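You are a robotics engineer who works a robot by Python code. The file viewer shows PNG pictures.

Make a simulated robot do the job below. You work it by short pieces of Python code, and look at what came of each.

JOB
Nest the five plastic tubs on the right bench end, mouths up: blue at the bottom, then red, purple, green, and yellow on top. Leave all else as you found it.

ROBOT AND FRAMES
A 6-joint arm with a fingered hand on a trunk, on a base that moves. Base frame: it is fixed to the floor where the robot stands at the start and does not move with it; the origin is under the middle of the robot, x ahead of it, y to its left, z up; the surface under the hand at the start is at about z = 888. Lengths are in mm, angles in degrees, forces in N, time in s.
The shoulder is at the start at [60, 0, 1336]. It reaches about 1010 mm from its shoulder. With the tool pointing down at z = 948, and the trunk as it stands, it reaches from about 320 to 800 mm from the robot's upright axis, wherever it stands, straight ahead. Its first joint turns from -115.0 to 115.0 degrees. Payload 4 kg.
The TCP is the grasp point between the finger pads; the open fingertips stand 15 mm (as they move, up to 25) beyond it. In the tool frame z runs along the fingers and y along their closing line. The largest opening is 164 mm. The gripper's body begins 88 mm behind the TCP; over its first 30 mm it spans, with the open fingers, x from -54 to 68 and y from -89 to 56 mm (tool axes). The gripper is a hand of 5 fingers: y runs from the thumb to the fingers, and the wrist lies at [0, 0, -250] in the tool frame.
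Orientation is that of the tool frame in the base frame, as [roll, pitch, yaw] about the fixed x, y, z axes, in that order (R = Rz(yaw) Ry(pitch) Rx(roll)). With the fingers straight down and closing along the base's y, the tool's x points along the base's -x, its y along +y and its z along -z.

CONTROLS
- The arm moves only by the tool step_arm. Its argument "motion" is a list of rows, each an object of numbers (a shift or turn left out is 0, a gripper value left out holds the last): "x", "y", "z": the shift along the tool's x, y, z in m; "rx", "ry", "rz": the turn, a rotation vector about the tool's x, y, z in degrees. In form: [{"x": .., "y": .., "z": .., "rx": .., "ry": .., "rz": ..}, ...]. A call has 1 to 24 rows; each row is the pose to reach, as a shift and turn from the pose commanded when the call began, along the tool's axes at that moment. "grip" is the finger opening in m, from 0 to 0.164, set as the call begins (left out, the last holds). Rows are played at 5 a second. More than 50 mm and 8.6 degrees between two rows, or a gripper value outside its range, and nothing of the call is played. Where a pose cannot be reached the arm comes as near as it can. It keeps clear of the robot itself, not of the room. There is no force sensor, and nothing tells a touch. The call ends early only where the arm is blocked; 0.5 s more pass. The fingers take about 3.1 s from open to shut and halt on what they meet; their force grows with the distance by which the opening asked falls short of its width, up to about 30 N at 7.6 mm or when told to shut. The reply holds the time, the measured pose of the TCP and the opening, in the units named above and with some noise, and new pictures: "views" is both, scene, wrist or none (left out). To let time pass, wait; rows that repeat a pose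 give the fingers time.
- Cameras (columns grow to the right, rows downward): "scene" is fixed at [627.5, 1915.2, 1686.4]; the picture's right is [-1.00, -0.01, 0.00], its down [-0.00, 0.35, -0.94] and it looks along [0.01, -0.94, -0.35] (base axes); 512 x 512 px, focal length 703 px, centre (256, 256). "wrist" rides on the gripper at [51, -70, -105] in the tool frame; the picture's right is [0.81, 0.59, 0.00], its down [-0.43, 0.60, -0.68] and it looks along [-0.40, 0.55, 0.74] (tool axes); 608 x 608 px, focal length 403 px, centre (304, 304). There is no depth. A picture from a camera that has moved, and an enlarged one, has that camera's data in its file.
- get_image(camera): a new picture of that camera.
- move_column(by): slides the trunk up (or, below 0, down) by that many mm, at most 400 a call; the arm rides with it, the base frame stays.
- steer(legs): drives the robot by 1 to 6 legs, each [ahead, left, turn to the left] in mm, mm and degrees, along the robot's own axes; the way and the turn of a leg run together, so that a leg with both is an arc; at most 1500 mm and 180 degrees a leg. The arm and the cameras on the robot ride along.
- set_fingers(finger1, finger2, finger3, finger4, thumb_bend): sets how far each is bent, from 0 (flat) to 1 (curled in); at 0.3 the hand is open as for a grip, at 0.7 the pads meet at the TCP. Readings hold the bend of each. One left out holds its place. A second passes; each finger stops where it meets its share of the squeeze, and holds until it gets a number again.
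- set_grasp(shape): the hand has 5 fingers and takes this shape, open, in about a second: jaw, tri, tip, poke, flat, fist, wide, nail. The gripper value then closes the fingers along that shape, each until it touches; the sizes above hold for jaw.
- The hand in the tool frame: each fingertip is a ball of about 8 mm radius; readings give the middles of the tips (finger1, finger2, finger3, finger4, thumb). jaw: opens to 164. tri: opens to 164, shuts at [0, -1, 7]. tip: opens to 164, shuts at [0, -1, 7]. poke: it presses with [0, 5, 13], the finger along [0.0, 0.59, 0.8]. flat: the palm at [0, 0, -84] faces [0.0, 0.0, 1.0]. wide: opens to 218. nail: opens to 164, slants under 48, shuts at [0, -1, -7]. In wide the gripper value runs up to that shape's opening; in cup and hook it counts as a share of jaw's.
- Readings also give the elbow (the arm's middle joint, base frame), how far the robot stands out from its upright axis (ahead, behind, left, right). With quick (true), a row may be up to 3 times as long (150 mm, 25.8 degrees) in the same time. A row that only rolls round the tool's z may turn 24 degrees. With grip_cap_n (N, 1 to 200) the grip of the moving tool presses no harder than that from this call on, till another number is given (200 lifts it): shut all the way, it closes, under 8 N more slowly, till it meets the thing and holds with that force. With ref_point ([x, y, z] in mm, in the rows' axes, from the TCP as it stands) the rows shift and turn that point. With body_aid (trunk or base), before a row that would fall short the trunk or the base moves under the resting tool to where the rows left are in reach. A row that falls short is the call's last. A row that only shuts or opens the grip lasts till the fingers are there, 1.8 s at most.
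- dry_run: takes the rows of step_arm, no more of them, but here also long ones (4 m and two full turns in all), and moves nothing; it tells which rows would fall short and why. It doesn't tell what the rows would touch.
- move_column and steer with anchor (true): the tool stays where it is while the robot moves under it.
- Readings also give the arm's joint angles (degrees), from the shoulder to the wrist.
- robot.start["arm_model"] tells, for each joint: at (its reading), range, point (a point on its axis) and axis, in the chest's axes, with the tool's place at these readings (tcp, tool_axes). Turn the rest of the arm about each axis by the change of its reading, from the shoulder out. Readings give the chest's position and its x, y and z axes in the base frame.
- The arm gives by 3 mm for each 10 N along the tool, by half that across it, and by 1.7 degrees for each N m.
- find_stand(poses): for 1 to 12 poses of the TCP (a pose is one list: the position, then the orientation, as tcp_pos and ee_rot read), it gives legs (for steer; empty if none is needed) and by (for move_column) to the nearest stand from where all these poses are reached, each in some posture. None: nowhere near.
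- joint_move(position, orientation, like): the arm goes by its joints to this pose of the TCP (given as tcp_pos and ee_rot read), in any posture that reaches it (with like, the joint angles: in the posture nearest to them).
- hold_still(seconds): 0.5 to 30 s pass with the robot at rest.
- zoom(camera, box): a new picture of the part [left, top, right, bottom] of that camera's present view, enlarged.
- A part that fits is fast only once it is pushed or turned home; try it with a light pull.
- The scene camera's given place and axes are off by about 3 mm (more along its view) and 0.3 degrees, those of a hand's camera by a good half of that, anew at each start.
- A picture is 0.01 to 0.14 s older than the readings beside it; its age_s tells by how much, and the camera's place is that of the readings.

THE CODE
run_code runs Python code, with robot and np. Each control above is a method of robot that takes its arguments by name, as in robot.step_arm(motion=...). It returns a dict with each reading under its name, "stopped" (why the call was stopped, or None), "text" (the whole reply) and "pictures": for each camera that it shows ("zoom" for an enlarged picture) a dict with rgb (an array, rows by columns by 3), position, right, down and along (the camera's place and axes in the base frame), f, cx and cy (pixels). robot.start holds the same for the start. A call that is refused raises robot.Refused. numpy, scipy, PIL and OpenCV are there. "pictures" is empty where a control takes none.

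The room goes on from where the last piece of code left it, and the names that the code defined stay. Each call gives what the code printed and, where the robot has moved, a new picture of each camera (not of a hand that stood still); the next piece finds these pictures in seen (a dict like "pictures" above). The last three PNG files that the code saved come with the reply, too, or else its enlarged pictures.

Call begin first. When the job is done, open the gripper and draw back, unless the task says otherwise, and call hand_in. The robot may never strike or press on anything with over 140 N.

Request:
begin()

```text
The code runs in /workdir/runs/start0.
time_s: 0.0
tcp_pos: [554.0, -303.2, 1205.1]
ee_rot: [179.9, -0.1, -180.0]
width: 163.9
shape: jaw
bend: [0.3, 0.3, 0.3, 0.3, 0.3]
fingertips: [[84.9, -28.1, 7.2], [52.7, 73.0, 6.7], [-52.5, 72.9, 7.0], [-84.8, -28.6, 7.2], [0.2, -89.7, 7.1]]
joint angles: [31.6, 29.4, 0.0, 90.4, 0.0, 60.1, -121.6]
elbow: [238.3, -109.6, 1622.2]
trunk travel left (down, up): [-864.0, 126.0]
robot x, y, heading: [3.4, 3.4, -0.3]
stands out: [650.0, 308.0, 308.0, 401.0]
chest position: [2.0, 0.5, 1335.6]
chest axes: [[1.0, 0.0, -0.0014], [0.0, 1.0, 0.0002], [0.0014, -0.0002, 1.0]]
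at 0 s; pictures: scene, wrist
```

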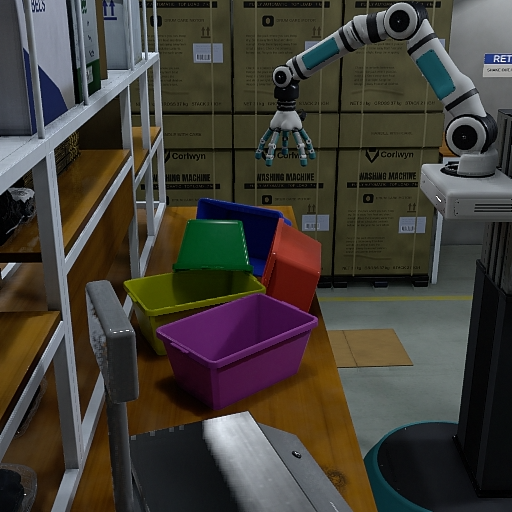

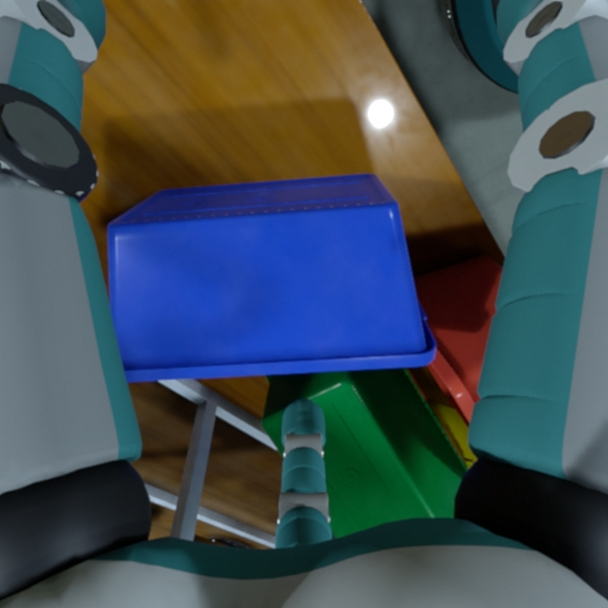

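```python
import json
for k,v in robot.start.items():
    if k not in('pictures',): print(k, v)
for c,p in robot.start['pictures'].items():
    print(c,{k:v for k,v in p.items() if k!='rgb'})
r=robot.zoom(camera='scene',box=[100,170,350,420])
```

```text
stopped None
text time_s: 0.0
tcp_pos: [554.0, -303.2, 1205.1]
ee_rot: [179.9, -0.1, -180.0]
width: 163.9
shape: jaw
bend: [0.3, 0.3, 0.3, 0.3, 0.3]
fingertips: [[84.9, -28.1, 7.2], [52.7, 73.0, 6.7], [-52.5, 72.9, 7.0], [-84.8, -28.6, 7.2], [0.2, -89.7, 7.1]]
joint angles: [31.6, 29.4, 0.0, 90.4, 0.0, 60.1, -121.6]
elbow: [238.3, -109.6, 1622.2]
trunk travel left (down, up): [-864.0, 126.0]
robot x, y, heading: [3.4, 3.4, -0.3]
stands out: [650.0, 308.0, 308.0, 401.0]
chest position: [2.0, 0.5, 1335.6]
chest axes: [[1.0, 0.0, -0.0014], [0.0, 1.0, 0.0002], [0.0014, -0.0002, 1.0]]
time_s 0.0
tcp_pos [554.0, -303.2, 1205.1]
ee_rot [179.9, -0.1, -180.0]
width 163.9
shape jaw
bend [0.3, 0.3, 0.3, 0.3, 0.3]
fingertips [[84.9, -28.1, 7.2], [52.7, 73.0, 6.7], [-52.5, 72.9, 7.0], [-84.8, -28.6, 7.2], [0.2, -89.7, 7.1]]
joint angles [31.6, 29.4, 0.0, 90.4, 0.0, 60.1, -121.6]
elbow [238.3, -109.6, 1622.2]
trunk travel left (down, up) [-864.0, 126.0]
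robot x, y, heading [3.4, 3.4, -0.3]
stands out [650.0, 308.0, 308.0, 401.0]
chest position [2.0, 0.5, 1335.6]
chest axes [[1.0, 0.0, -0.0014], [0.0, 1.0, 0.0002], [0.0014, -0.0002, 1.0]]
arm_model {'at': [31.57, 29.43, 0.0, 90.4, 0.01, 60.14, -121.57], 'range': [[-112.0, 112.0], [-18.0, 155.0], [0.0, 0.0], [2.0, 147.0], [-164.0, 164.0], [-81.0, 81.0], [-172.0, 172.0]], 'point': [[58.2, 0.3, -99.6], [58.1, 0.3, 0.4], [102.3, -26.9, 92.7], [234.3, -108.1, 288.8], [346.5, -177.0, 258.4], [549.8, -301.9, 122.0], [549.9, -301.9, 52.0]], 'axis': [[0.0014, -0.0002, -1.0], [0.5235, 0.852, 0.0005], [0.0, 0.0, 0.0], [0.5235, 0.852, 0.0005], [0.7398, -0.4542, -0.4963], [0.5235, 0.852, 0.0007], [0.0018, -0.0004, -1.0]], 'slides': [False, False, False, False, False, False, False], 'tcp': [550.3, -302.0, -128.0], 'tool_axes': [[-1.0, 0.0001, -0.0018], [0.0001, 1.0, -0.0004], [0.0018, -0.0004, -1.0]]}
scene {'position': array([ 627.5, 1915.2, 1686.4]), 'right': array([-1.    , -0.0093,  0.    ]), 'down': array([-0.0032,  0.3488, -0.9372]), 'along': array([ 0.0087, -0.9371, -0.3488]), 'f': 703.4, 'cx': 256.0, 'cy': 256.0, 'age_s': 0.083}
wrist {'position': array([ 504.7, -371.3, 1309.7]), 'right': array([-0.809 ,  0.5879, -0.    ]), 'down': array([0.4325, 0.5952, 0.6773]), 'along': array([ 0.3981,  0.5479, -0.7357]), 'f': 402.8, 'cx': 304.0, 'cy': 304.0, 'age_s': 0.087}
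at 0 s; pictures: 002_zoom.png
```

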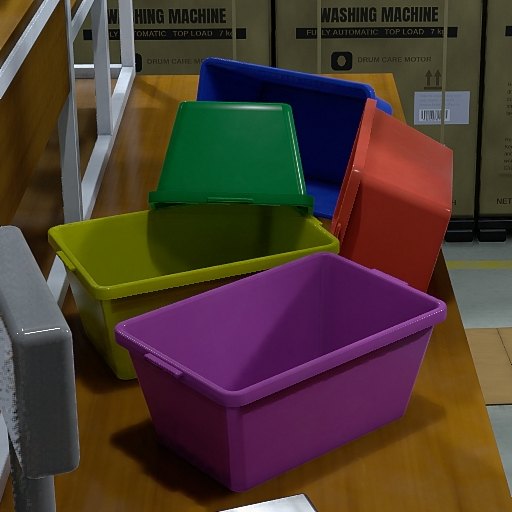

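```python
import numpy as np, cv2, pickle
from PIL import Image
from scipy.spatial.transform import Rotation as Rot
np.set_printoptions(precision=1,suppress=True,linewidth=150)
def RM(rpy): return Rot.from_euler('xyz',rpy,degrees=True).as_matrix()
def RPY(R): return Rot.from_matrix(R).as_euler('xyz',degrees=True)
def ray(p,u,v):
    d=np.array(p['along'])+np.array(p['right'])*(u-p['cx'])/p['f']+np.array(p['down'])*(v-p['cy'])/p['f']
    return d/np.linalg.norm(d)
def onz(p,u,v,z):
    d=ray(p,u,v); o=np.array(p['position']); return o+d*(z-o[2])/d[2]
def proj(p,X):
    X=np.atleast_2d(X)-np.array(p['position'])
    w=X@np.array(p['along'])
    return np.stack([p['cx']+p['f']*(X@np.array(p['right']))/w,p['cy']+p['f']*(X@np.array(p['down']))/w],1)
def tri(obs):
    A=np.zeros((3,3));b=np.zeros(3)
    for p,u,v in obs:
        d=ray(p,u,v);M=np.eye(3)-np.outer(d,d);A+=M;b+=M@np.array(p['position'])
    X=np.linalg.solve(A,b)
    return X,[np.linalg.norm(proj(p,X)[0]-[u,v]) for p,u,v in obs]
def save(p,name,scale=1):
    im=p['rgb'] if isinstance(p,dict) else p
    im=Image.fromarray(np.asarray(im).astype(np.uint8))
    if scale!=1: im=im.resize((int(im.width*scale),int(im.height*scale)),Image.LANCZOS)
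    im.save(name)
P={}
P['s0']=robot.start['pictures']['scene'];P['w0']=robot.start['pictures']['wrist']
P['z0']=r['pictures']['zoom']
print({k:v for k,v in P['z0'].items() if k!='rgb'})
z=P['z0']
for n,(u,v) in dict(far_left=(135,75),far_right=(393,73),edge=(510,511),purple_bot=(237,491),purple_bot2=(405,416),purple_bot3=(160,442),yellow_b=(122,378)).items():
    print(n,onz(z,u,v,888))
r=robot.zoom(camera='scene',box=[170,185,330,345]);P['z1']=r['pictures']['zoom']
r=robot.zoom(camera='scene',box=[60,260,400,512]);P['z2']=r['pictures']['zoom']
```

```text
{'position': array([ 627.5, 1915.2, 1686.4]), 'right': array([-1., -0.,  0.]), 'down': array([-0. ,  0.3, -0.9]), 'along': array([ 0. , -0.9, -0.3]), 'f': 1440.5, 'cx': 319.5, 'cy': 176.1, 'age_s': 0.083}
far_left [1014. -794.  888.]
far_right [ 508.2 -812.6  888. ]
edge [452.4 707.4 888. ]
purple_bot [721.6 674.6 888. ]
purple_bot2 [546.6 524.3 888. ]
purple_bot3 [809.3 581.4 888. ]
yellow_b [869.2 440.4 888. ]
at 0 s; pictures: 003_zoom.png, 004_zoom.png
```

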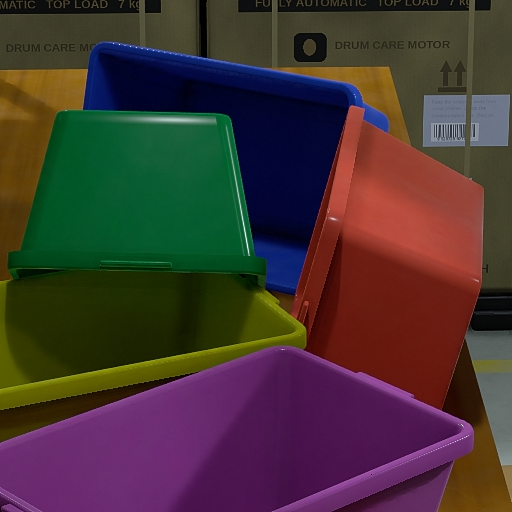

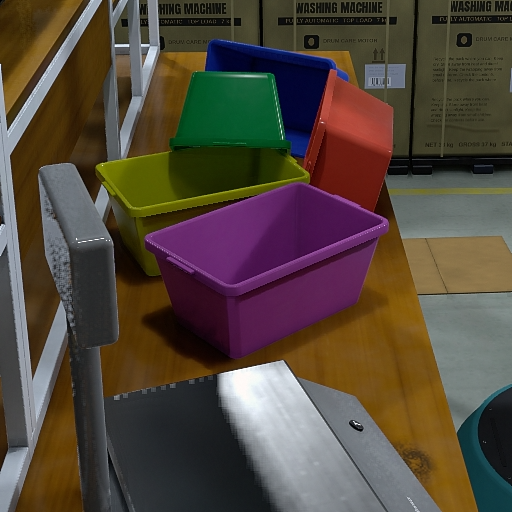

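```python
last=dict(robot.start)
def upd(r):
    global last
    if 'tcp_pos' in r: last=r
    return r
def cur(): return np.array(last['tcp_pos'],float),RM(last['ee_rot'])
def brief(r=None):
    r=r or last
    print('t',r['time_s'],'pos',r['tcp_pos'],'rot',r['ee_rot'],'w',r['width'],'J',r['joint angles'],'stopped',r['stopped'])
def rows_for(wps,step=35,astep=7.0,p0=None,R0=None):
    if p0 is None: p0,R0=cur()
    poses=[];pa,Ra=p0,R0
    for pb,Rb in wps:
        pb=np.array(pb,float); Rb=Ra if Rb is None else Rb
        rv=Rot.from_matrix(Ra.T@Rb).as_rotvec()
        n=max(1,int(np.ceil(max(np.linalg.norm(pb-pa)/step,np.degrees(np.linalg.norm(rv))/astep))))
        for i in range(1,n+1):
            poses.append((pa+(pb-pa)*i/n,Ra@Rot.from_rotvec(rv*i/n).as_matrix()))
        pa,Ra=pb,Rb
    return poses
def rel(poses,p0,R0):
    out=[]
    for p,R in poses:
        d=R0.T@(p-p0)/1000; rv=np.degrees(Rot.from_matrix(R0.T@R).as_rotvec())
        out.append(dict(x=float(d[0]),y=float(d[1]),z=float(d[2]),rx=float(rv[0]),ry=float(rv[1]),rz=float(rv[2])))
    return out
cmd=None
def base():
    # commanded pose if it is still close to the measured one
    p,R=cur()
    if cmd is not None and np.linalg.norm(cmd[0]-p)<12 and np.degrees(Rot.from_matrix(cmd[1].T@R).magnitude())<4: return cmd
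    return p,R
def play(poses,views=None,**kw):
    global cmd
    p0,R0=base()
    for i in range(0,len(poses),24):
        ch=poses[i:i+24]; lastc=i+24>=len(poses)
        k=dict(kw)
        if views and lastc:k['views']=views
        r=upd(robot.step_arm(motion=rel(ch,p0,R0),**k))
        p0,R0=ch[-1]; cmd=(p0.copy(),R0.copy())
        p,R=cur()
        e=np.linalg.norm(p-p0);ea=np.degrees(Rot.from_matrix(R0.T@R).magnitude())
        if r['stopped'] or e>10 or ea>4:
            print('!! deviation',round(e,1),round(ea,1),r['text'][:600]); cmd=None
            r['bad']=True
            break
    return r
def go(pos,R=None,step=35,astep=7.0,views=None,**kw):
    p0,R0=base()
    return play(rows_for([(pos,R)],step,astep,p0,R0),views,**kw)
def path(wps,step=35,astep=7.0,views=None,**kw):
    p0,R0=base()
    return play(rows_for(wps,step,astep,p0,R0),views,**kw)
def dry(wps):
    p0,R0=base()
    return robot.dry_run(motion=rel([(np.array(p,float),R) for p,R in wps],p0,R0))['text']
def shot(name,cam='wrist'):
    P[name]=robot.get_image(camera=cam)['pictures'][cam]; return P[name]
def Rz(a): return Rot.from_euler('z',a,degrees=True).as_matrix()
def Ry(a): return Rot.from_euler('y',a,degrees=True).as_matrix()
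def Rx(a): return Rot.from_euler('x',a,degrees=True).as_matrix()
DOWN=np.diag([-1.,1,-1])
print(dry([([554,-303,1300],DOWN)]))
r=upd(robot.move_column(by=120));brief()
r=upd(robot.set_grasp(shape='wide'));print(r['text'])
shot('w1');
```

```text
every row is in reach
fingertips at the last pose, as now bent (base frame): [[467.0, -330.0, 1294.0], [499.0, -229.0, 1294.0], [605.0, -229.0, 1294.0], [637.0, -330.0, 1294.0], [552.0, -392.0, 1294.0]]
t 2.0 pos [554.2, -302.2, 1324.3] rot [179.9, -0.1, -180.0] w 163.9 J [31.5, 29.5, 0.0, 90.3, 0.0, 60.1, -121.5] stopped None
time_s: 2.9
tcp_pos: [554.1, -302.3, 1324.8]
ee_rot: [179.9, -0.1, -180.0]
width: 215.7
shape: wide
bend: [0.02, 0.03, 0.03, 0.02, 0.0]
fingertips: [[110.9, -36.2, -10.5], [68.1, 95.3, -12.0], [-68.3, 95.0, -10.8], [-110.7, -36.1, -10.8], [0.3, -115.8, -12.7]]
joint angles: [31.5, 29.5, 0.0, 90.3, 0.0, 60.1, -121.5]
elbow: [237.6, -110.8, 1743.8]
trunk travel left (down, up): [-984.0, 6.0]
robot x, y, heading: [3.4, 3.4, -0.3]
stands out: [679.0, 308.0, 308.0, 428.0]
chest position: [3.3, -0.1, 1455.8]
chest axes: [[1.0, 0.0, -0.0014], [0.0, 1.0, 0.0002], [0.0014, -0.0002, 1.0]]
at 3 s; pictures: scene, wrist
```

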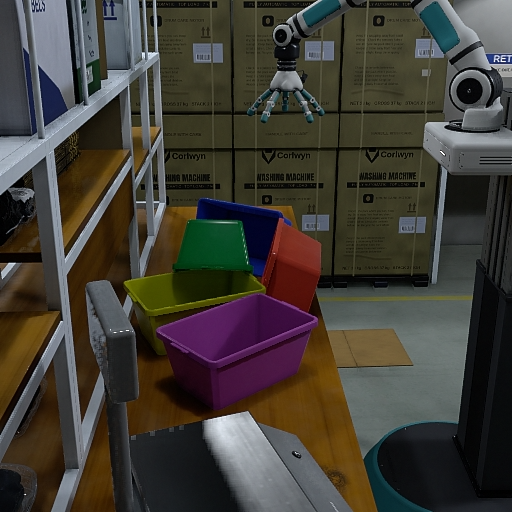

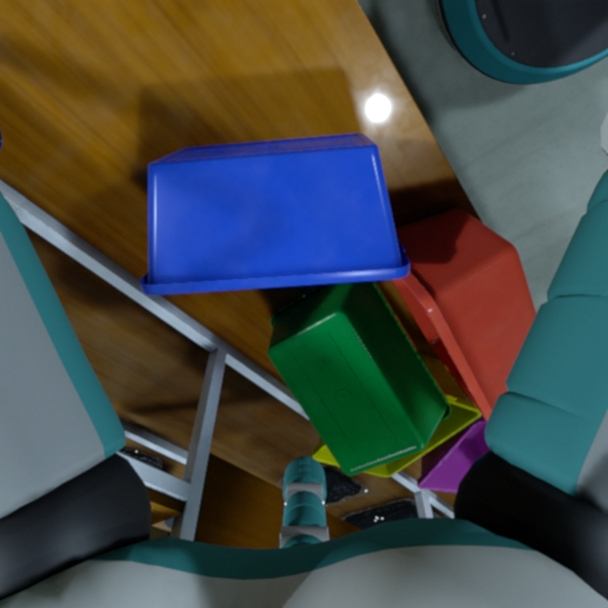

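```python
r=go([600,-30,1330],DOWN);brief();shot('w2');save(P['w2'],'a.png')
r=go([580,280,1330],DOWN);brief();shot('w3');save(P['w3'],'b.png')
r=go([560,480,1330],DOWN);brief();shot('w4')
```

```text
t 5.0 pos [601.6, -27.8, 1329.7] rot [-179.8, -0.2, 179.9] w 215.7 J [3.0, 23.5, 0.0, 98.6, -0.2, 58.0, -92.9] stopped None
t 8.0 pos [577.6, 281.4, 1331.9] rot [180.0, -0.1, 179.9] w 215.7 J [-28.5, 30.4, 0.0, 87.9, 0.1, 61.7, -61.6] stopped None
t 9.8 pos [560.5, 481.8, 1329.7] rot [-179.9, -0.1, 179.9] w 215.7 J [-43.8, 49.0, 0.0, 57.2, 0.1, 73.7, -46.2] stopped None
at 10 s; pictures: scene, wrist, a.png, b.png
```

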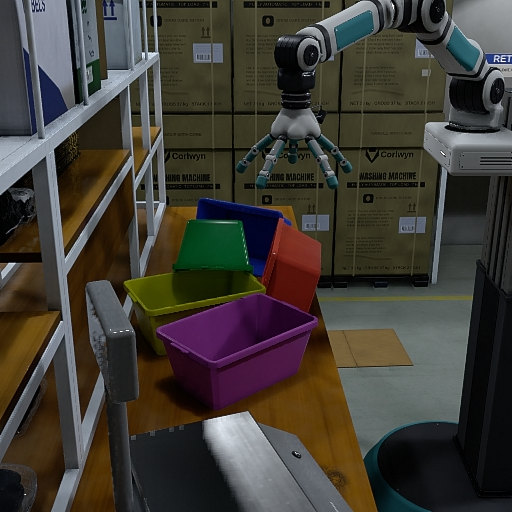

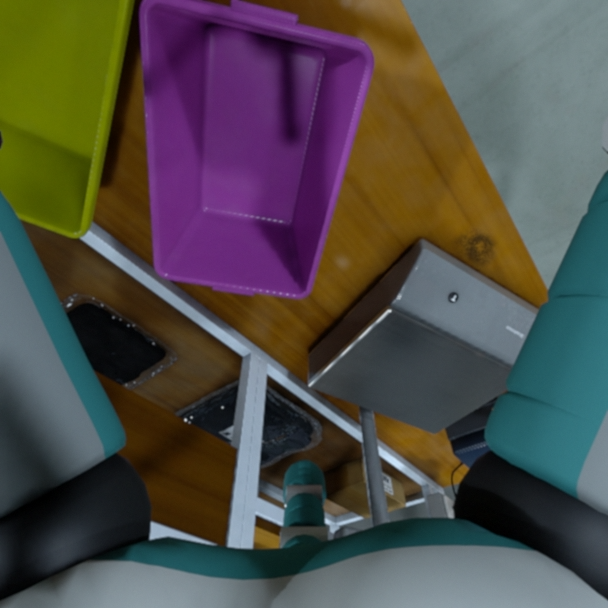

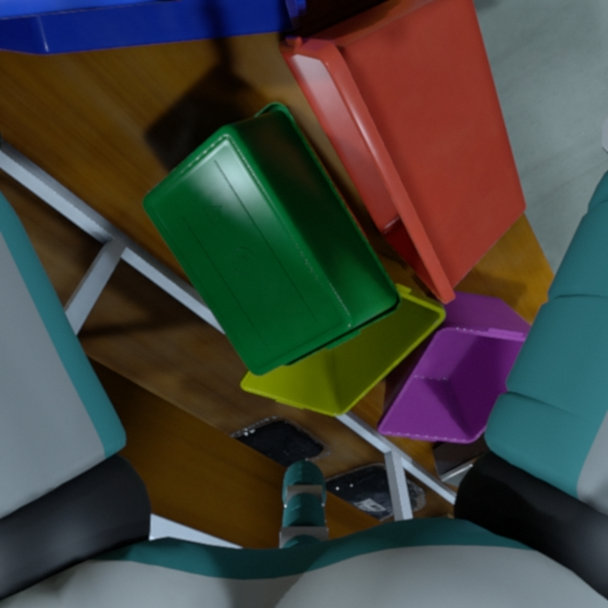

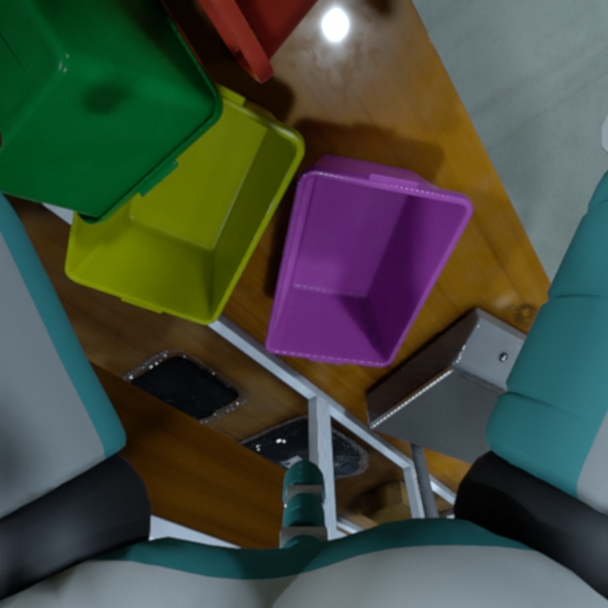

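```python
def crop(name,box,out,scale=3,grid=20):
    p=P[name] if isinstance(name,str) else name
    l,t,r_,b=box
    im=cv2.resize(np.ascontiguousarray(p['rgb'][t:b,l:r_]),None,fx=scale,fy=scale,interpolation=cv2.INTER_CUBIC)
    Image.fromarray(im).save(out)
w3,w4,z0,w2,w1=P['w3'],P['w4'],P['z0'],P['w2'],P['w1']
C={}
C['near_left(+y,-x)']=tri([(w4,372,48),(w3,471,201),(z0,446,305)])
C['(+y,+x)']=tri([(w4,307,297),(w3,388,366),(z0,236,397)])
C['(-y,+x)']=tri([(w4,156,274),(w3,268,351),(z0,116,328)])
C['(-y,-x)']=tri([(w4,143,2),(w3,302,173),(z0,325,252)])
for k,v in C.items():print(k,v)
print('shelf node',tri([(w1,217,350),(w2,120,238)]))
print('shelf node2',tri([(w3,319,398),(w4,255,357),(w2,394,450)]))
print('scale corner',tri([(w3,477,309),(w4,422,239)]),tri([(w3,369,429),(w4,309,386)]))
print('edge',onz(w1,358,0,888),onz(w1,478,215,888),onz(w4,402,0,888),onz(w4,547,290,888))
crop('w4',(120,0,400,320),'a.png',3)
crop('w3',(40,60,500,390),'b.png',2.2)
```

```text
near_left(+y,-x) (array([ 504.1,  509.3, 1015.8]), [np.float64(1.1995853132195458), np.float64(0.6690395106172997), np.float64(0.35861603395688746)])
(+y,+x) (array([ 720. ,  714.5, 1018.4]), [np.float64(1.6170699226852931), np.float64(1.4844214849404487), np.float64(3.1715948265909053)])
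(-y,+x) (array([ 854.2,  567.3, 1019. ]), [np.float64(3.7241739663447637), np.float64(2.5989625101595384), np.float64(4.078331018331269)])
(-y,-x) (array([ 639.1,  368.3, 1017.2]), [np.float64(2.1464342184713265), np.float64(1.9410198484909391), np.float64(3.254520287695486)])
shelf node (array([993.7,  16.5, 901.6]), [np.float64(3.4042109077388267), np.float64(4.25266658674278)])
shelf node2 (array([950. , 856.4, 911.5]), [np.float64(0.47339282579328534), np.float64(1.2607248184516007), np.float64(1.3179612550355637)])
scale corner (array([565.9, 800.2, 907.8]), [np.float64(0.6912933919555172), np.float64(0.7785456193490156)]) (array([866.3, 918.3, 986.3]), [np.float64(1.2122558483376205), np.float64(1.4004291260930013)])
edge [ 487.7 -295.6  888. ] [475.5  37.  888. ] [453.1 518.1 888. ] [ 432.7 1045.2  888. ]
at 10 s; pictures: a.png, b.png
```

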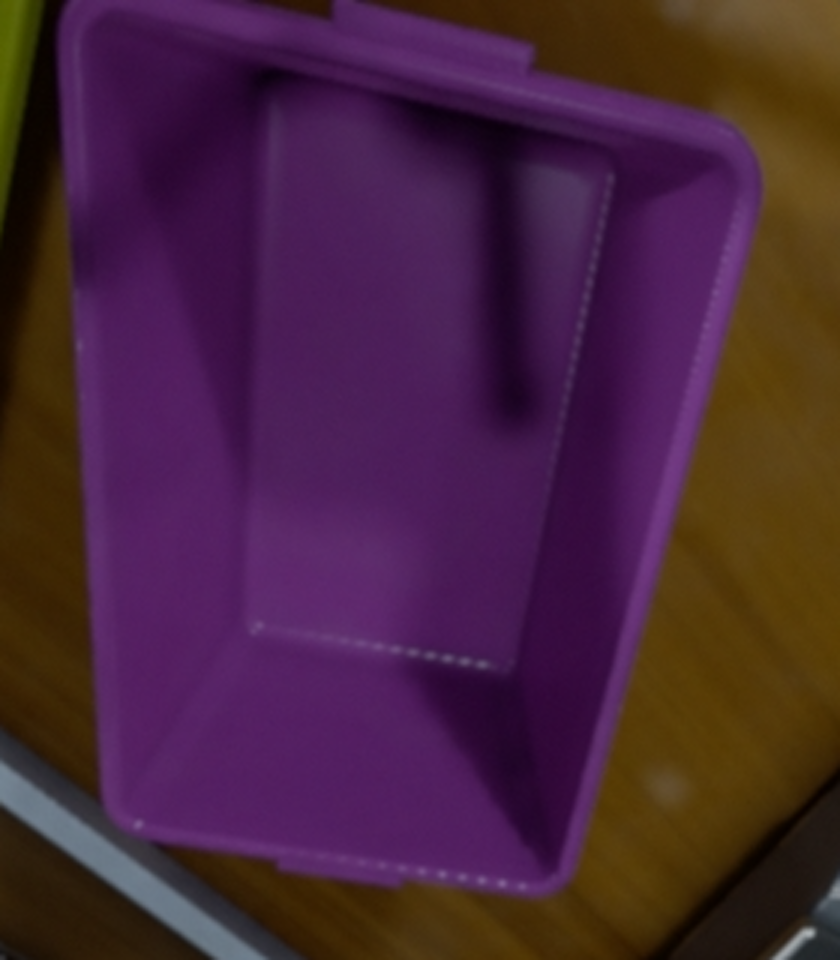

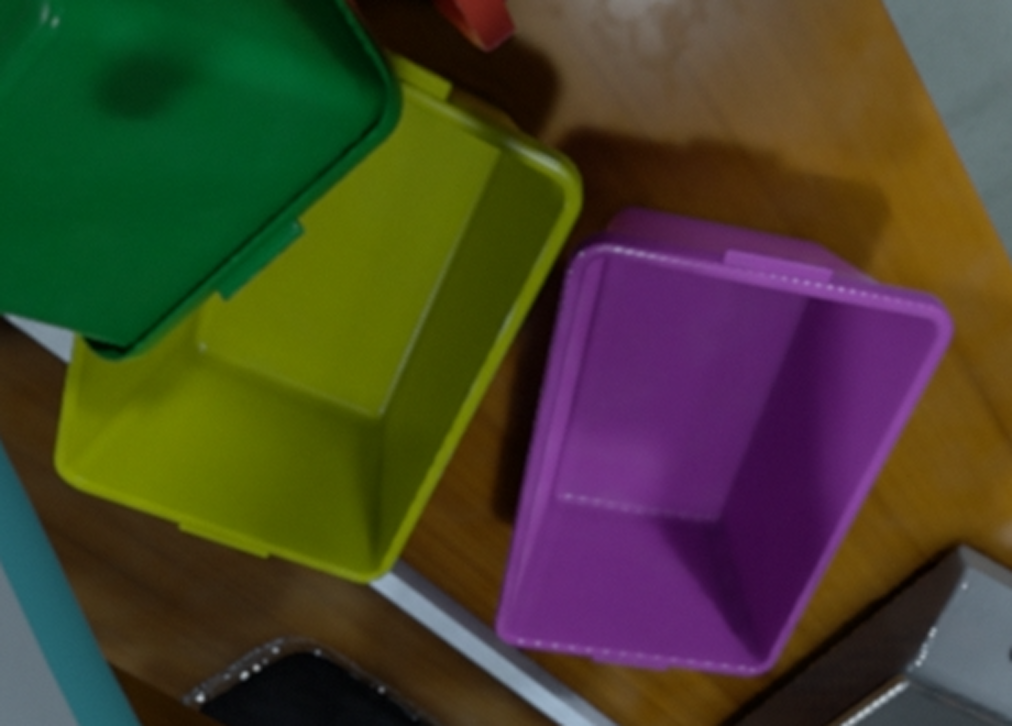

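```python
from scipy.optimize import least_squares
from scipy.spatial import ConvexHull
def mask(p,col):
    hsv=cv2.cvtColor(cv2.GaussianBlur(np.ascontiguousarray(p['rgb']).astype(np.uint8),(3,3),0),cv2.COLOR_RGB2HSV).astype(int)
    h,s,v=hsv[...,0]*2,hsv[...,1],hsv[...,2]
    m={'blue':(h>215)&(h<255)&(s>120)&(v>20),
       'red':((h<14)|(h>345))&(s>110)&(v>35),
       'purple':(h>270)&(h<325)&(s>90)&(v>25),
       'green':(h>115)&(h<165)&(s>110)&(v>18),
       'yellow':(h>52)&(h<80)&(s>170)&(v>30)}[col].astype(np.uint8)
    m=cv2.morphologyEx(m,cv2.MORPH_OPEN,np.ones((3,3),np.uint8))
    n,lab,st,_=cv2.connectedComponentsWithStats(m)
    out=np.zeros_like(m)
    if n>1:
        mx=st[1:,4].max()
        for i in range(1,n):
            if st[i,4]>max(150,0.08*mx): out[lab==i]=1
    return out
def contour_pts(p,col,every=3):
    m=mask(p,col)
    cs,_=cv2.findContours(m,cv2.RETR_EXTERNAL,cv2.CHAIN_APPROX_NONE)
    if not cs: return np.zeros((0,2))
    pts=np.concatenate([c[:,0,:] for c in cs]).astype(float)
    H,W=m.shape
    pts=pts[(pts[:,0]>1)&(pts[:,1]>1)&(pts[:,0]<W-2)&(pts[:,1]<H-2)]
    return pts[::every]+0.5
def rrect(L,W,r,z,n=4):
    o=[]
    for k,(sx,sy) in enumerate([(1,1),(-1,1),(-1,-1),(1,-1)]):
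        for a in np.linspace(0,np.pi/2,n)+k*np.pi/2:
            o.append([sx*(L/2-r)+r*np.cos(a),sy*(W/2-r)+r*np.sin(a),z])
    return np.array(o)
D=dict(L=305.,W=205.,H=135.,l=235.,w=135.,sk=14.,rw=8.,rr=16.,rb=10.,hl=10.,hw=60.,hz=6.)
def parts(D):
    body=np.vstack([rrect(D['l'],D['w'],D['rb'],0),rrect(D['L']-2*D['rw'],D['W']-2*D['rw'],D['rb'],D['H'])])
    rim=np.vstack([rrect(D['L'],D['W'],D['rr'],D['H']),rrect(D['L'],D['W'],D['rr'],D['H']-D['sk'])])
    hd=np.array([[sx*(D['L']/2+D['hl']),sy*D['hw']/2,D['H']-D['hz']-dz] for sx in(1,-1) for sy in (1,-1) for dz in (0,4)])
    return [body,rim,hd]
def T(x): return np.array(x[:3]),Rot.from_rotvec(x[3:6]).as_matrix()
def sdist(p,t,R,D,pts):
    best=np.full(len(pts),1e9)
    for V in parts(D):
        X=V@R.T+t
        if ((X-p['position'])@p['along']).min()<15:
            # clip at the near plane
            w=(X-p['position'])@p['along']; a=X[w>=15];b=X[w<15];wa=w[w>=15];wb=w[w<15]
            if len(a)==0: continue
            I=(a[:,None]+(b[None]-a[:,None])*((wa[:,None]-15)/(wa[:,None]-wb[None]))[...,None]).reshape(-1,3)
            X=np.vstack([a,I])
        eq=ConvexHull(proj(p,X)).equations
        best=np.minimum(best,(pts@eq[:,:2].T+eq[:,2]).max(1))
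    return best+0.5
def rob(d,c):
    return np.where(d>0,np.sign(d)*np.sqrt(2*(3*c)*(np.sqrt(d*d+9*c*c)-3*c)),d/np.sqrt(1+(d/c)**2))
def fit(col,views,t,R,mode='free',cs=(12,5,2),Dd=None):
    Dd=Dd or D
    vs=[P[v] if isinstance(v,str) else v for v in views]
    pts=[contour_pts(p,col) for p in vs]
    t=np.array(t,float)
    def pose(x):
        if mode=='free': return t+x[:3],Rot.from_rotvec(x[3:6]/100).as_matrix()@R
        if mode=='flat': return t+np.r_[x[:2],0],Rz(np.degrees(x[2]/100))@R
        if mode=='flatz': return t+x[:3],Rz(np.degrees(x[3]/100))@R
    x=np.zeros(dict(free=6,flat=3,flatz=4)[mode])
    for c in cs:
        f=lambda x:np.concatenate([rob(sdist(p,*pose(x),Dd,q),c) for p,q in zip(vs,pts) if len(q)])
        s=least_squares(f,x,diff_step=None,x_scale=1.0,max_nfev=40);x=s.x
    tt,RR=pose(x)
    d=np.concatenate([sdist(p,tt,RR,Dd,q) for p,q in zip(vs,pts) if len(q)])
    print(col,'t',tt,'rpy',RPY(RR),'inl %.2f'%np.mean(abs(d)<2),'out %.2f'%np.mean(d>3))
    return tt,RR
def draw(name,poses,out=None,scale=1.5,extra=None):
    p=P[name] if isinstance(name,str) else name
    im=cv2.resize(np.ascontiguousarray(p['rgb']).astype(np.uint8),None,fx=scale,fy=scale,interpolation=cv2.INTER_CUBIC)
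    im=np.clip(255*(im/255.)**0.8,0,255).astype(np.uint8)
    def line(a,b,c=(255,255,255)):
        if min((a-p['position'])@p['along'],(b-p['position'])@p['along'])<15:return
        q=(proj(p,[a,b])*scale*16-8).astype(int);cv2.line(im,tuple(map(int,q[0])),tuple(map(int,q[1])),c,1,cv2.LINE_AA,4)
    for t,R in poses:
        b,rm,h=[V@R.T+t for V in parts(D)]
        for loop in (b[:16],rm[:16],rm[16:]):
            for i in range(16): line(loop[i],loop[(i+1)%16])
        for i in (1,5,9,13): line(b[i],b[16+i])
        line(h[0],h[2]);line(h[4],h[6])
    if extra is not None:
        for q in proj(p,extra): cv2.circle(im,(int(q[0]*scale),int(q[1]*scale)),3,(255,255,0),-1)
    if out: Image.fromarray(im).save(out)
    return im
TB={}
TB['purple']=fit('purple',['w3','w4','z0','w2'],[679,540,888],Rz(43),'flatz')
TB['yellow']=fit('yellow',['w3','w4','z0','w2'],[790,320,888],Rz(25),'flatz')
draw('w3',TB.values(),'a.png');draw('z0',TB.values(),'b.png',1.8);
```

```text
purple t [679.3 539.8 884.3] rpy [ 0.   0.  42.8] inl 0.56 out 0.07
yellow t [796.8 322.9 889.8] rpy [ 0.   0.  26.4] inl 0.40 out 0.01
at 10 s; pictures: a.png, b.png
```

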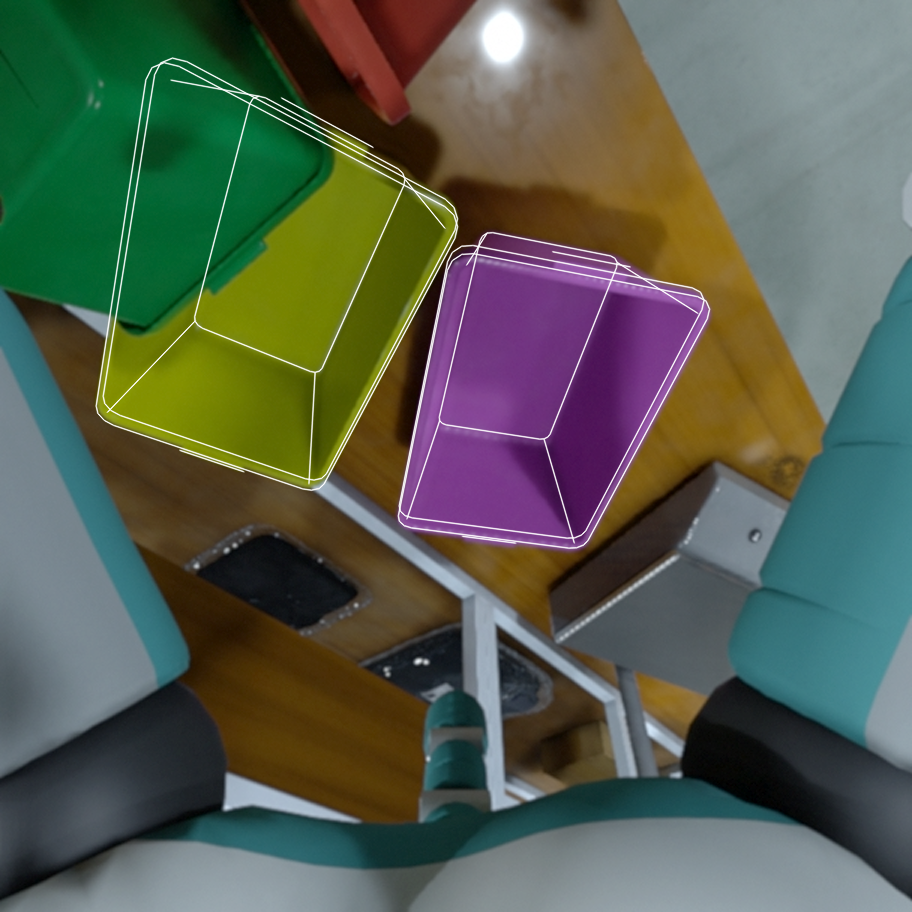

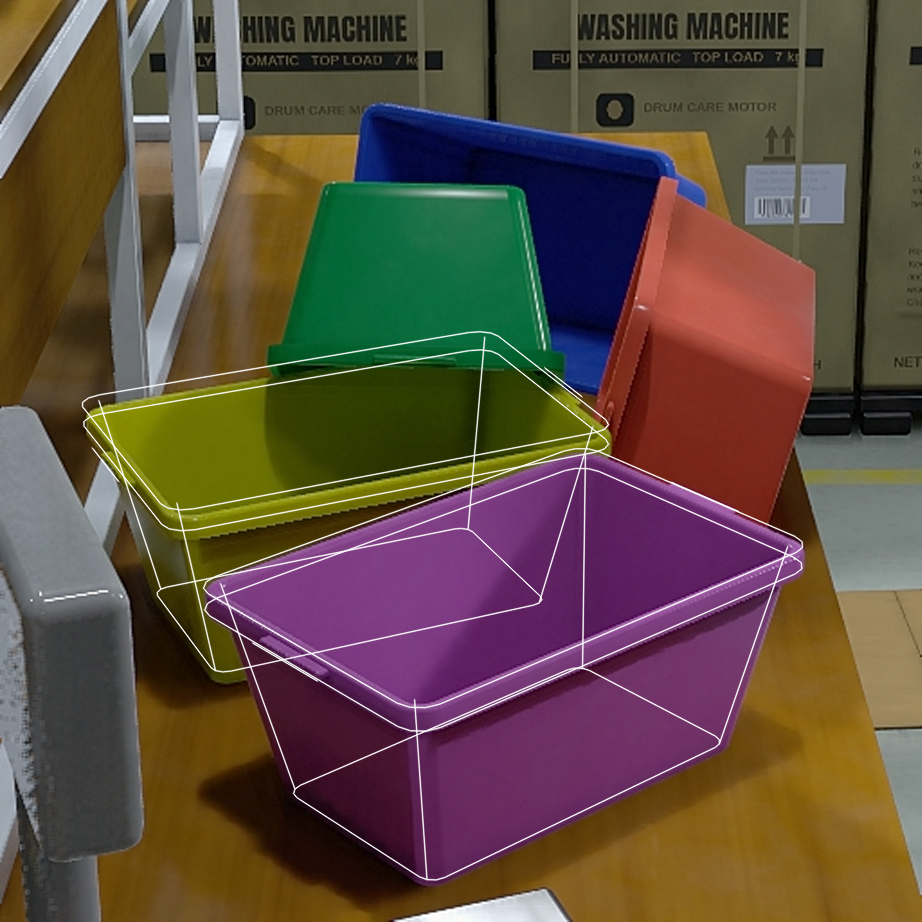

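```python
def side_pose(a,b,mouth):
    # a,b: ends of the upper rim edge of a tub lying on a long side
    a=np.array(a);b=np.array(b);ex=(b-a);ex[2]=0;ex/=np.linalg.norm(ex)
    m=np.cross(ex,[0,0,1]); 
    if m@np.array(mouth)<0: m=-m
    tl=np.radians(14); ez=m*np.cos(tl)+np.array([0,0,np.sin(tl)])
    ey=np.cross(ez,ex);R=np.c_[ex,ey,ez]
    up=ey if ey[2]>0 else -ey
    return (a+b)/2-up*D['W']/2-ez*D['H'],R
a,b=onz(w1,145,290,1085),onz(w1,408,274,1085);print(a,b)
TB['blue']=fit('blue',['w0','w1','w2','z0'],*side_pose(a,b,[0,1,0]))
a,b=onz(w2,303,45,1085),onz(w2,445,300,1085);print(a,b)
TB['red']=fit('red',['w1','w2','w3','z0'],*side_pose(a,b,[1,0,0]))
g=[tri([(w1,270,352),(w2,145,203),(z0,292*0+181,102)]),tri([(w1,345,473),(w2,257,372),(z0,181,103)]),tri([(w1,423,447),(w2,352,327),(z0,288,104)]),tri([(w1,270,352),(w2,145,203)]),tri([(w1,340,312),(w2,232,130)])]
for x in g:print(x)
```

```text
[ 822.5 -238.9 1085. ] [ 572.9  -85.5 1085. ]
blue t [ 646.3 -250.5  962.6] rpy [ 74.5   2.8 147.6] inl 0.57 out 0.02
[ 584.2  -47.2 1085. ] [ 600.3  256.  1085. ]
red t [485.4 125.9 954.3] rpy [74.7 -0.1 85. ] inl 0.58 out 0.02
(array([ 820.2,  -32.6, 1053.7]), [np.float64(10.924649755979802), np.float64(15.228133872260113), np.float64(20.281402587216025)])
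(array([ 819.9,  178.5, 1138.3]), [np.float64(2.3385161272498634), np.float64(2.175149962727392), np.float64(1.0522003042074317)])
(array([ 686.3,  179. , 1137.6]), [np.float64(2.150263349666851), np.float64(1.8341289158101268), np.float64(2.3074049546950186)])
(array([ 823.9,  -21.3, 1024.3]), [np.float64(0.1805806905744233), np.float64(0.1993195338275962)])
(array([ 695. ,  -20.6, 1013.5]), [np.float64(1.027369157934656), np.float64(1.4407852408752622)])
at 10 s; pictures: none, as the robot has not moved
```

```python
c4=np.array([g[1][0],g[2][0],g[3][0],g[4][0]])
ex=(c4[0]+c4[1]-c4[2]-c4[3]);ex/=np.linalg.norm(ex)
ey=(c4[0]+c4[2]-c4[1]-c4[3]);ey-=ex*(ey@ex);ey/=np.linalg.norm(ey)
ez=np.cross(ex,ey)
if ez[2]>0: ey=-ey;ez=-ez
TB['green']=fit('green',['w1','w2','w3','z0'],c4.mean(0),np.c_[ex,ey,ez])
VW=dict(purple=['w2','w3','w4','z0'],yellow=['w2','w3','w4','z0'],blue=['w0','w1','w2','z0'],red=['w1','w2','w3','z0'],green=['w1','w2','w3','z0'])
PT={(c,v):contour_pts(P[v],c,4) for c in VW for v in VW[c]}
def corr(p,e):
    Rc=np.c_[p['right'],p['down'],p['along']]; R2=Rc@Rot.from_rotvec(np.radians(e[3:6])).as_matrix()
    q=dict(p);q['position']=np.array(p['position'])+Rc@e[:3];q['right'],q['down'],q['along']=R2.T;return q
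keys=['L','W','H','l','w','sk','rw','rr','rb','hl','hw','hz'];D0=dict(D);cols=list(VW)
def unpack(x):
    Dd={k:D0[k]+x[i] for i,k in enumerate(keys)};o=len(keys)
    es,ew=x[o:o+6]*[1,1,1,.1,.1,.1],x[o+6:o+12]*[1,1,1,.1,.1,.1];o+=12;ps={}
    for c in cols:
        ps[c]=(TB[c][0]+x[o:o+3],Rot.from_rotvec(x[o+3:o+6]/100).as_matrix()@TB[c][1]);o+=6
    return Dd,es,ew,ps
def res(x,cc):
    Dd,es,ew,ps=unpack(x);out=[]
    for (c,v),q in PT.items():
        if len(q): out.append(rob(sdist(corr(P[v],ew if v[0]=='w' else es),*ps[c],Dd,q),cc))
    o=len(keys);out+= [x[:o]/4,x[o:o+6]/1.5,x[o+6:o+12]/1.0]
    for c in cols:
        t,R=ps[c];V=np.vstack(parts(Dd))@R.T+t
        out.append([(V[:,2].min()-888)*1.5])
        if c in('purple','yellow'): out.append(R[:2,2]*500)
    return np.concatenate(out)
x=np.zeros(len(keys)+12+30)
for cc in (5,2.5,1.5):
    x=least_squares(res,x,args=(cc,),max_nfev=15).x
D,ES,EW,TB=unpack(x)
print({k:round(v,1) for k,v in D.items()},np.round(ES,2).tolist(),np.round(EW,2).tolist())
for c in cols: print(c,TB[c][0],RPY(TB[c][1]),(np.vstack(parts(D))@TB[c][1].T+TB[c][0])[:,2].min())
RAW=dict(P)
for k in P: P[k]=corr(RAW[k],EW if k[0]=='w' else ES)
def shot(name,cam='wrist'):
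    P[name]=corr(robot.get_image(camera=cam)['pictures'][cam],EW if cam=='wrist' else ES); return P[name]
def zshot(name,box,cam='scene'):
    P[name]=corr(robot.zoom(camera=cam,box=box)['pictures']['zoom'],EW if cam=='wrist' else ES); return P[name]
draw('w2',TB.values(),'a.png');draw('z0',TB.values(),'b.png',1.8);draw('w1',TB.values(),'c.png');
```

```text
green t [ 748.8   78.3 1098.7] rpy [176.3 -24.9  89.6] inl 0.41 out 0.01
{'L': np.float64(303.7), 'W': np.float64(204.1), 'H': np.float64(135.1), 'l': np.float64(238.9), 'w': np.float64(135.7), 'sk': np.float64(14.1), 'rw': np.float64(7.0), 'rr': np.float64(17.3), 'rb': np.float64(4.3), 'hl': np.float64(7.7), 'hw': np.float64(56.9), 'hz': np.float64(2.3)} [1.2, -1.37, 0.71, 0.16, -0.06, 0.06] [-0.05, -0.74, 1.95, 0.04, 0.14, -0.09]
purple [678.5 539.1 888.1] [ 0.1 -0.2 42.8] 887.5197330640162
yellow [794.5 323.2 889.4] [-0.  -0.1 26.4] 889.0928395934361
blue [ 645.5 -247.3  957. ] [ 75.    0.1 148.6] 889.3567253336468
red [485.9 124.7 955.4] [74.9  0.2 85.3] 887.9549993192171
green [ 752.7   72.8 1084.5] [176.8 -30.9  92.2] 886.7839935117494
at 10 s; pictures: a.png, b.png, c.png
```

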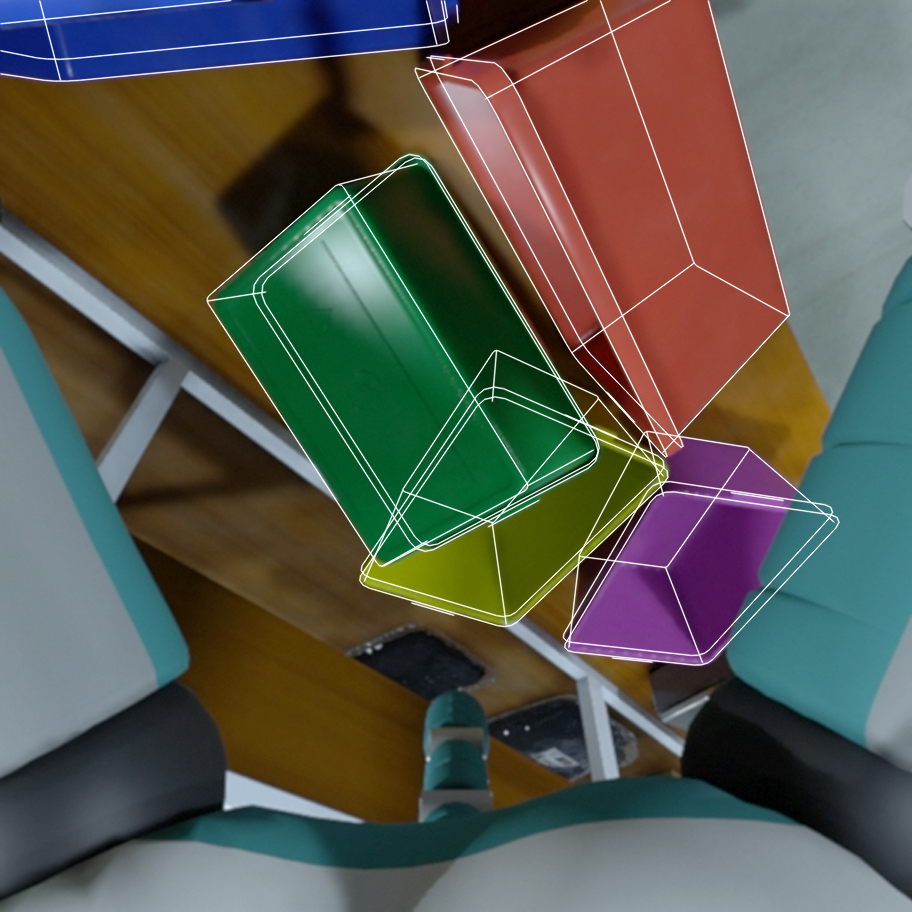

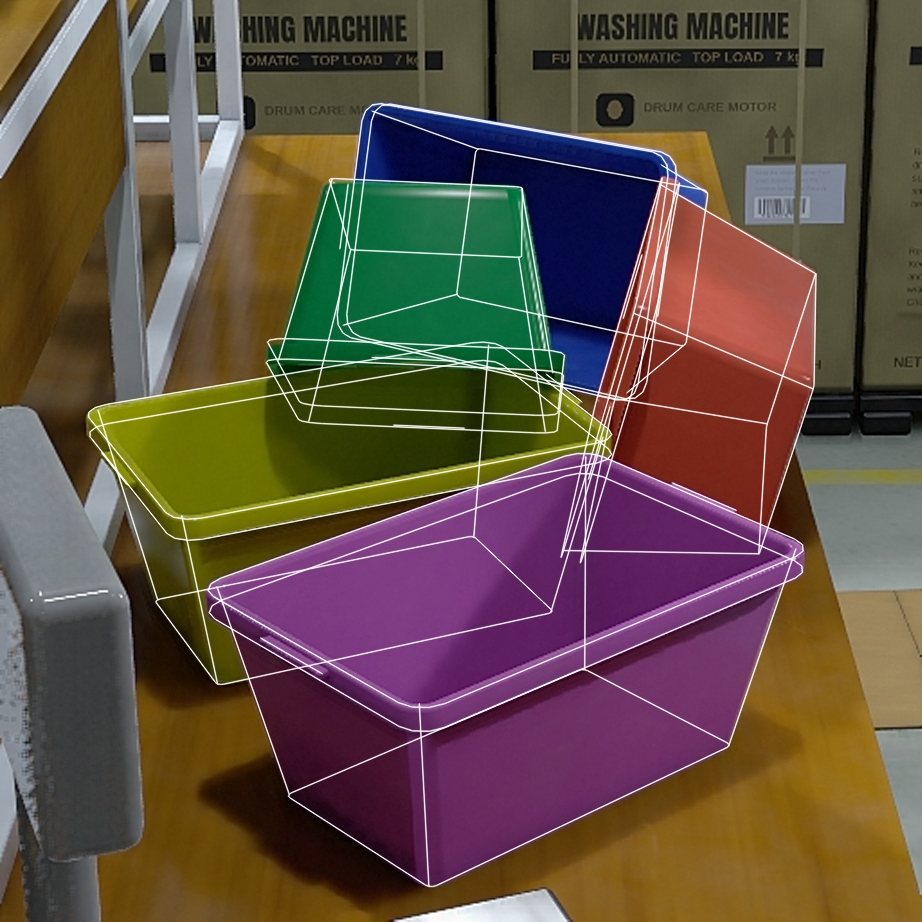

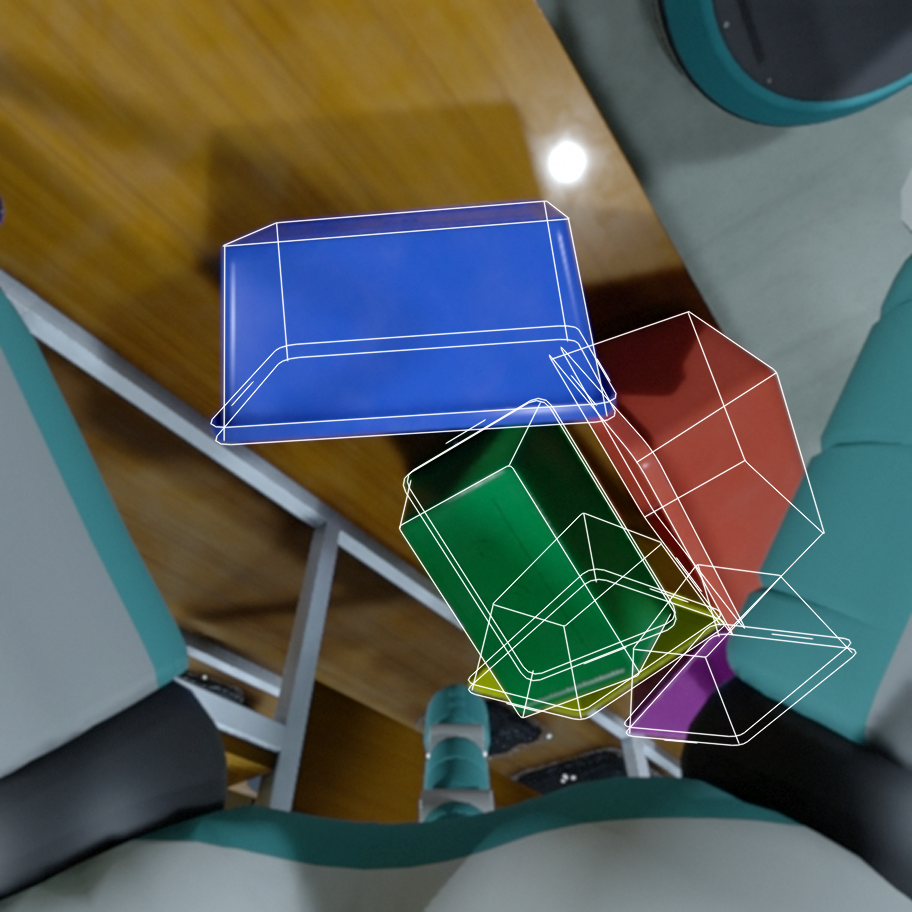

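```python
r=go([560,480,1300],Rz(-90)@DOWN,astep=8);brief()
r=upd(robot.set_grasp(shape='tri'));print(r['bend'],r['fingertips'])
def hold(n=1,**kw):
    p0,R0=base()
    return play([(p0,R0)]*n,**kw)
def handzoom(name,half=70):
    p,R=cur();c=proj(P['s0'],p-R[:,2]*60)[0].astype(int)
    return zshot(name,[int(c[0]-half),int(max(0,c[1]-half)),int(c[0]+half),int(max(0,c[1]-half)+2*half)])
ims=[]
for gq in (0.164,0.08,0.04,0.0):
    hold(6,grip=gq);print(gq,last['width'],last['bend'],last['fingertips'])
    ims.append(handzoom('h%d'%(gq*1000))['rgb'])
save(np.vstack([np.hstack(ims[:2]),np.hstack(ims[2:])]),'a.png')
```

```text
t 13.4 pos [558.3, 480.3, 1298.9] rot [-179.9, 0.0, 90.2] w 215.7 J [-43.8, 49.9, 0.0, 60.0, 0.1, 70.0, 43.6] stopped None
[0.0, 0.29, 0.29, 0.0, 0.02] [[113.5, -37.2, -11.6], [54.0, 75.3, 5.7], [-54.1, 74.5, 5.6], [-112.9, -37.6, -10.0], [-0.3, -89.9, 5.7]]
0.164 163.7 [0.0, 0.29, 0.29, 0.0, 0.3] [[112.7, -36.2, -10.6], [53.3, 72.4, 5.8], [-52.8, 72.8, 6.1], [-112.9, -37.6, -10.0], [0.5, -89.7, 7.6]]
0.08 79.2 [0.09, 0.5, 0.5, 0.09, 0.51] [[108.4, -34.9, -7.0], [27.5, 39.7, 6.9], [-28.7, 38.8, 7.4], [-107.7, -35.1, -6.7], [0.7, -48.3, 6.8]]
0.04 40.4 [0.0, 0.6, 0.6, 0.0, 0.6] [[110.1, -37.1, -8.8], [15.9, 22.6, 6.3], [-16.1, 23.0, 5.5], [-110.9, -35.8, -9.3], [0.2, -28.3, 7.0]]
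0.0 0.0 [0.22, 0.68, 0.68, 0.2, 0.7] [[95.2, -31.3, 2.6], [6.1, 5.1, 10.1], [-6.2, 4.1, 10.3], [-97.5, -32.3, 0.7], [0.1, -3.1, 5.1]]
at 25 s; pictures: scene, wrist, a.png
```

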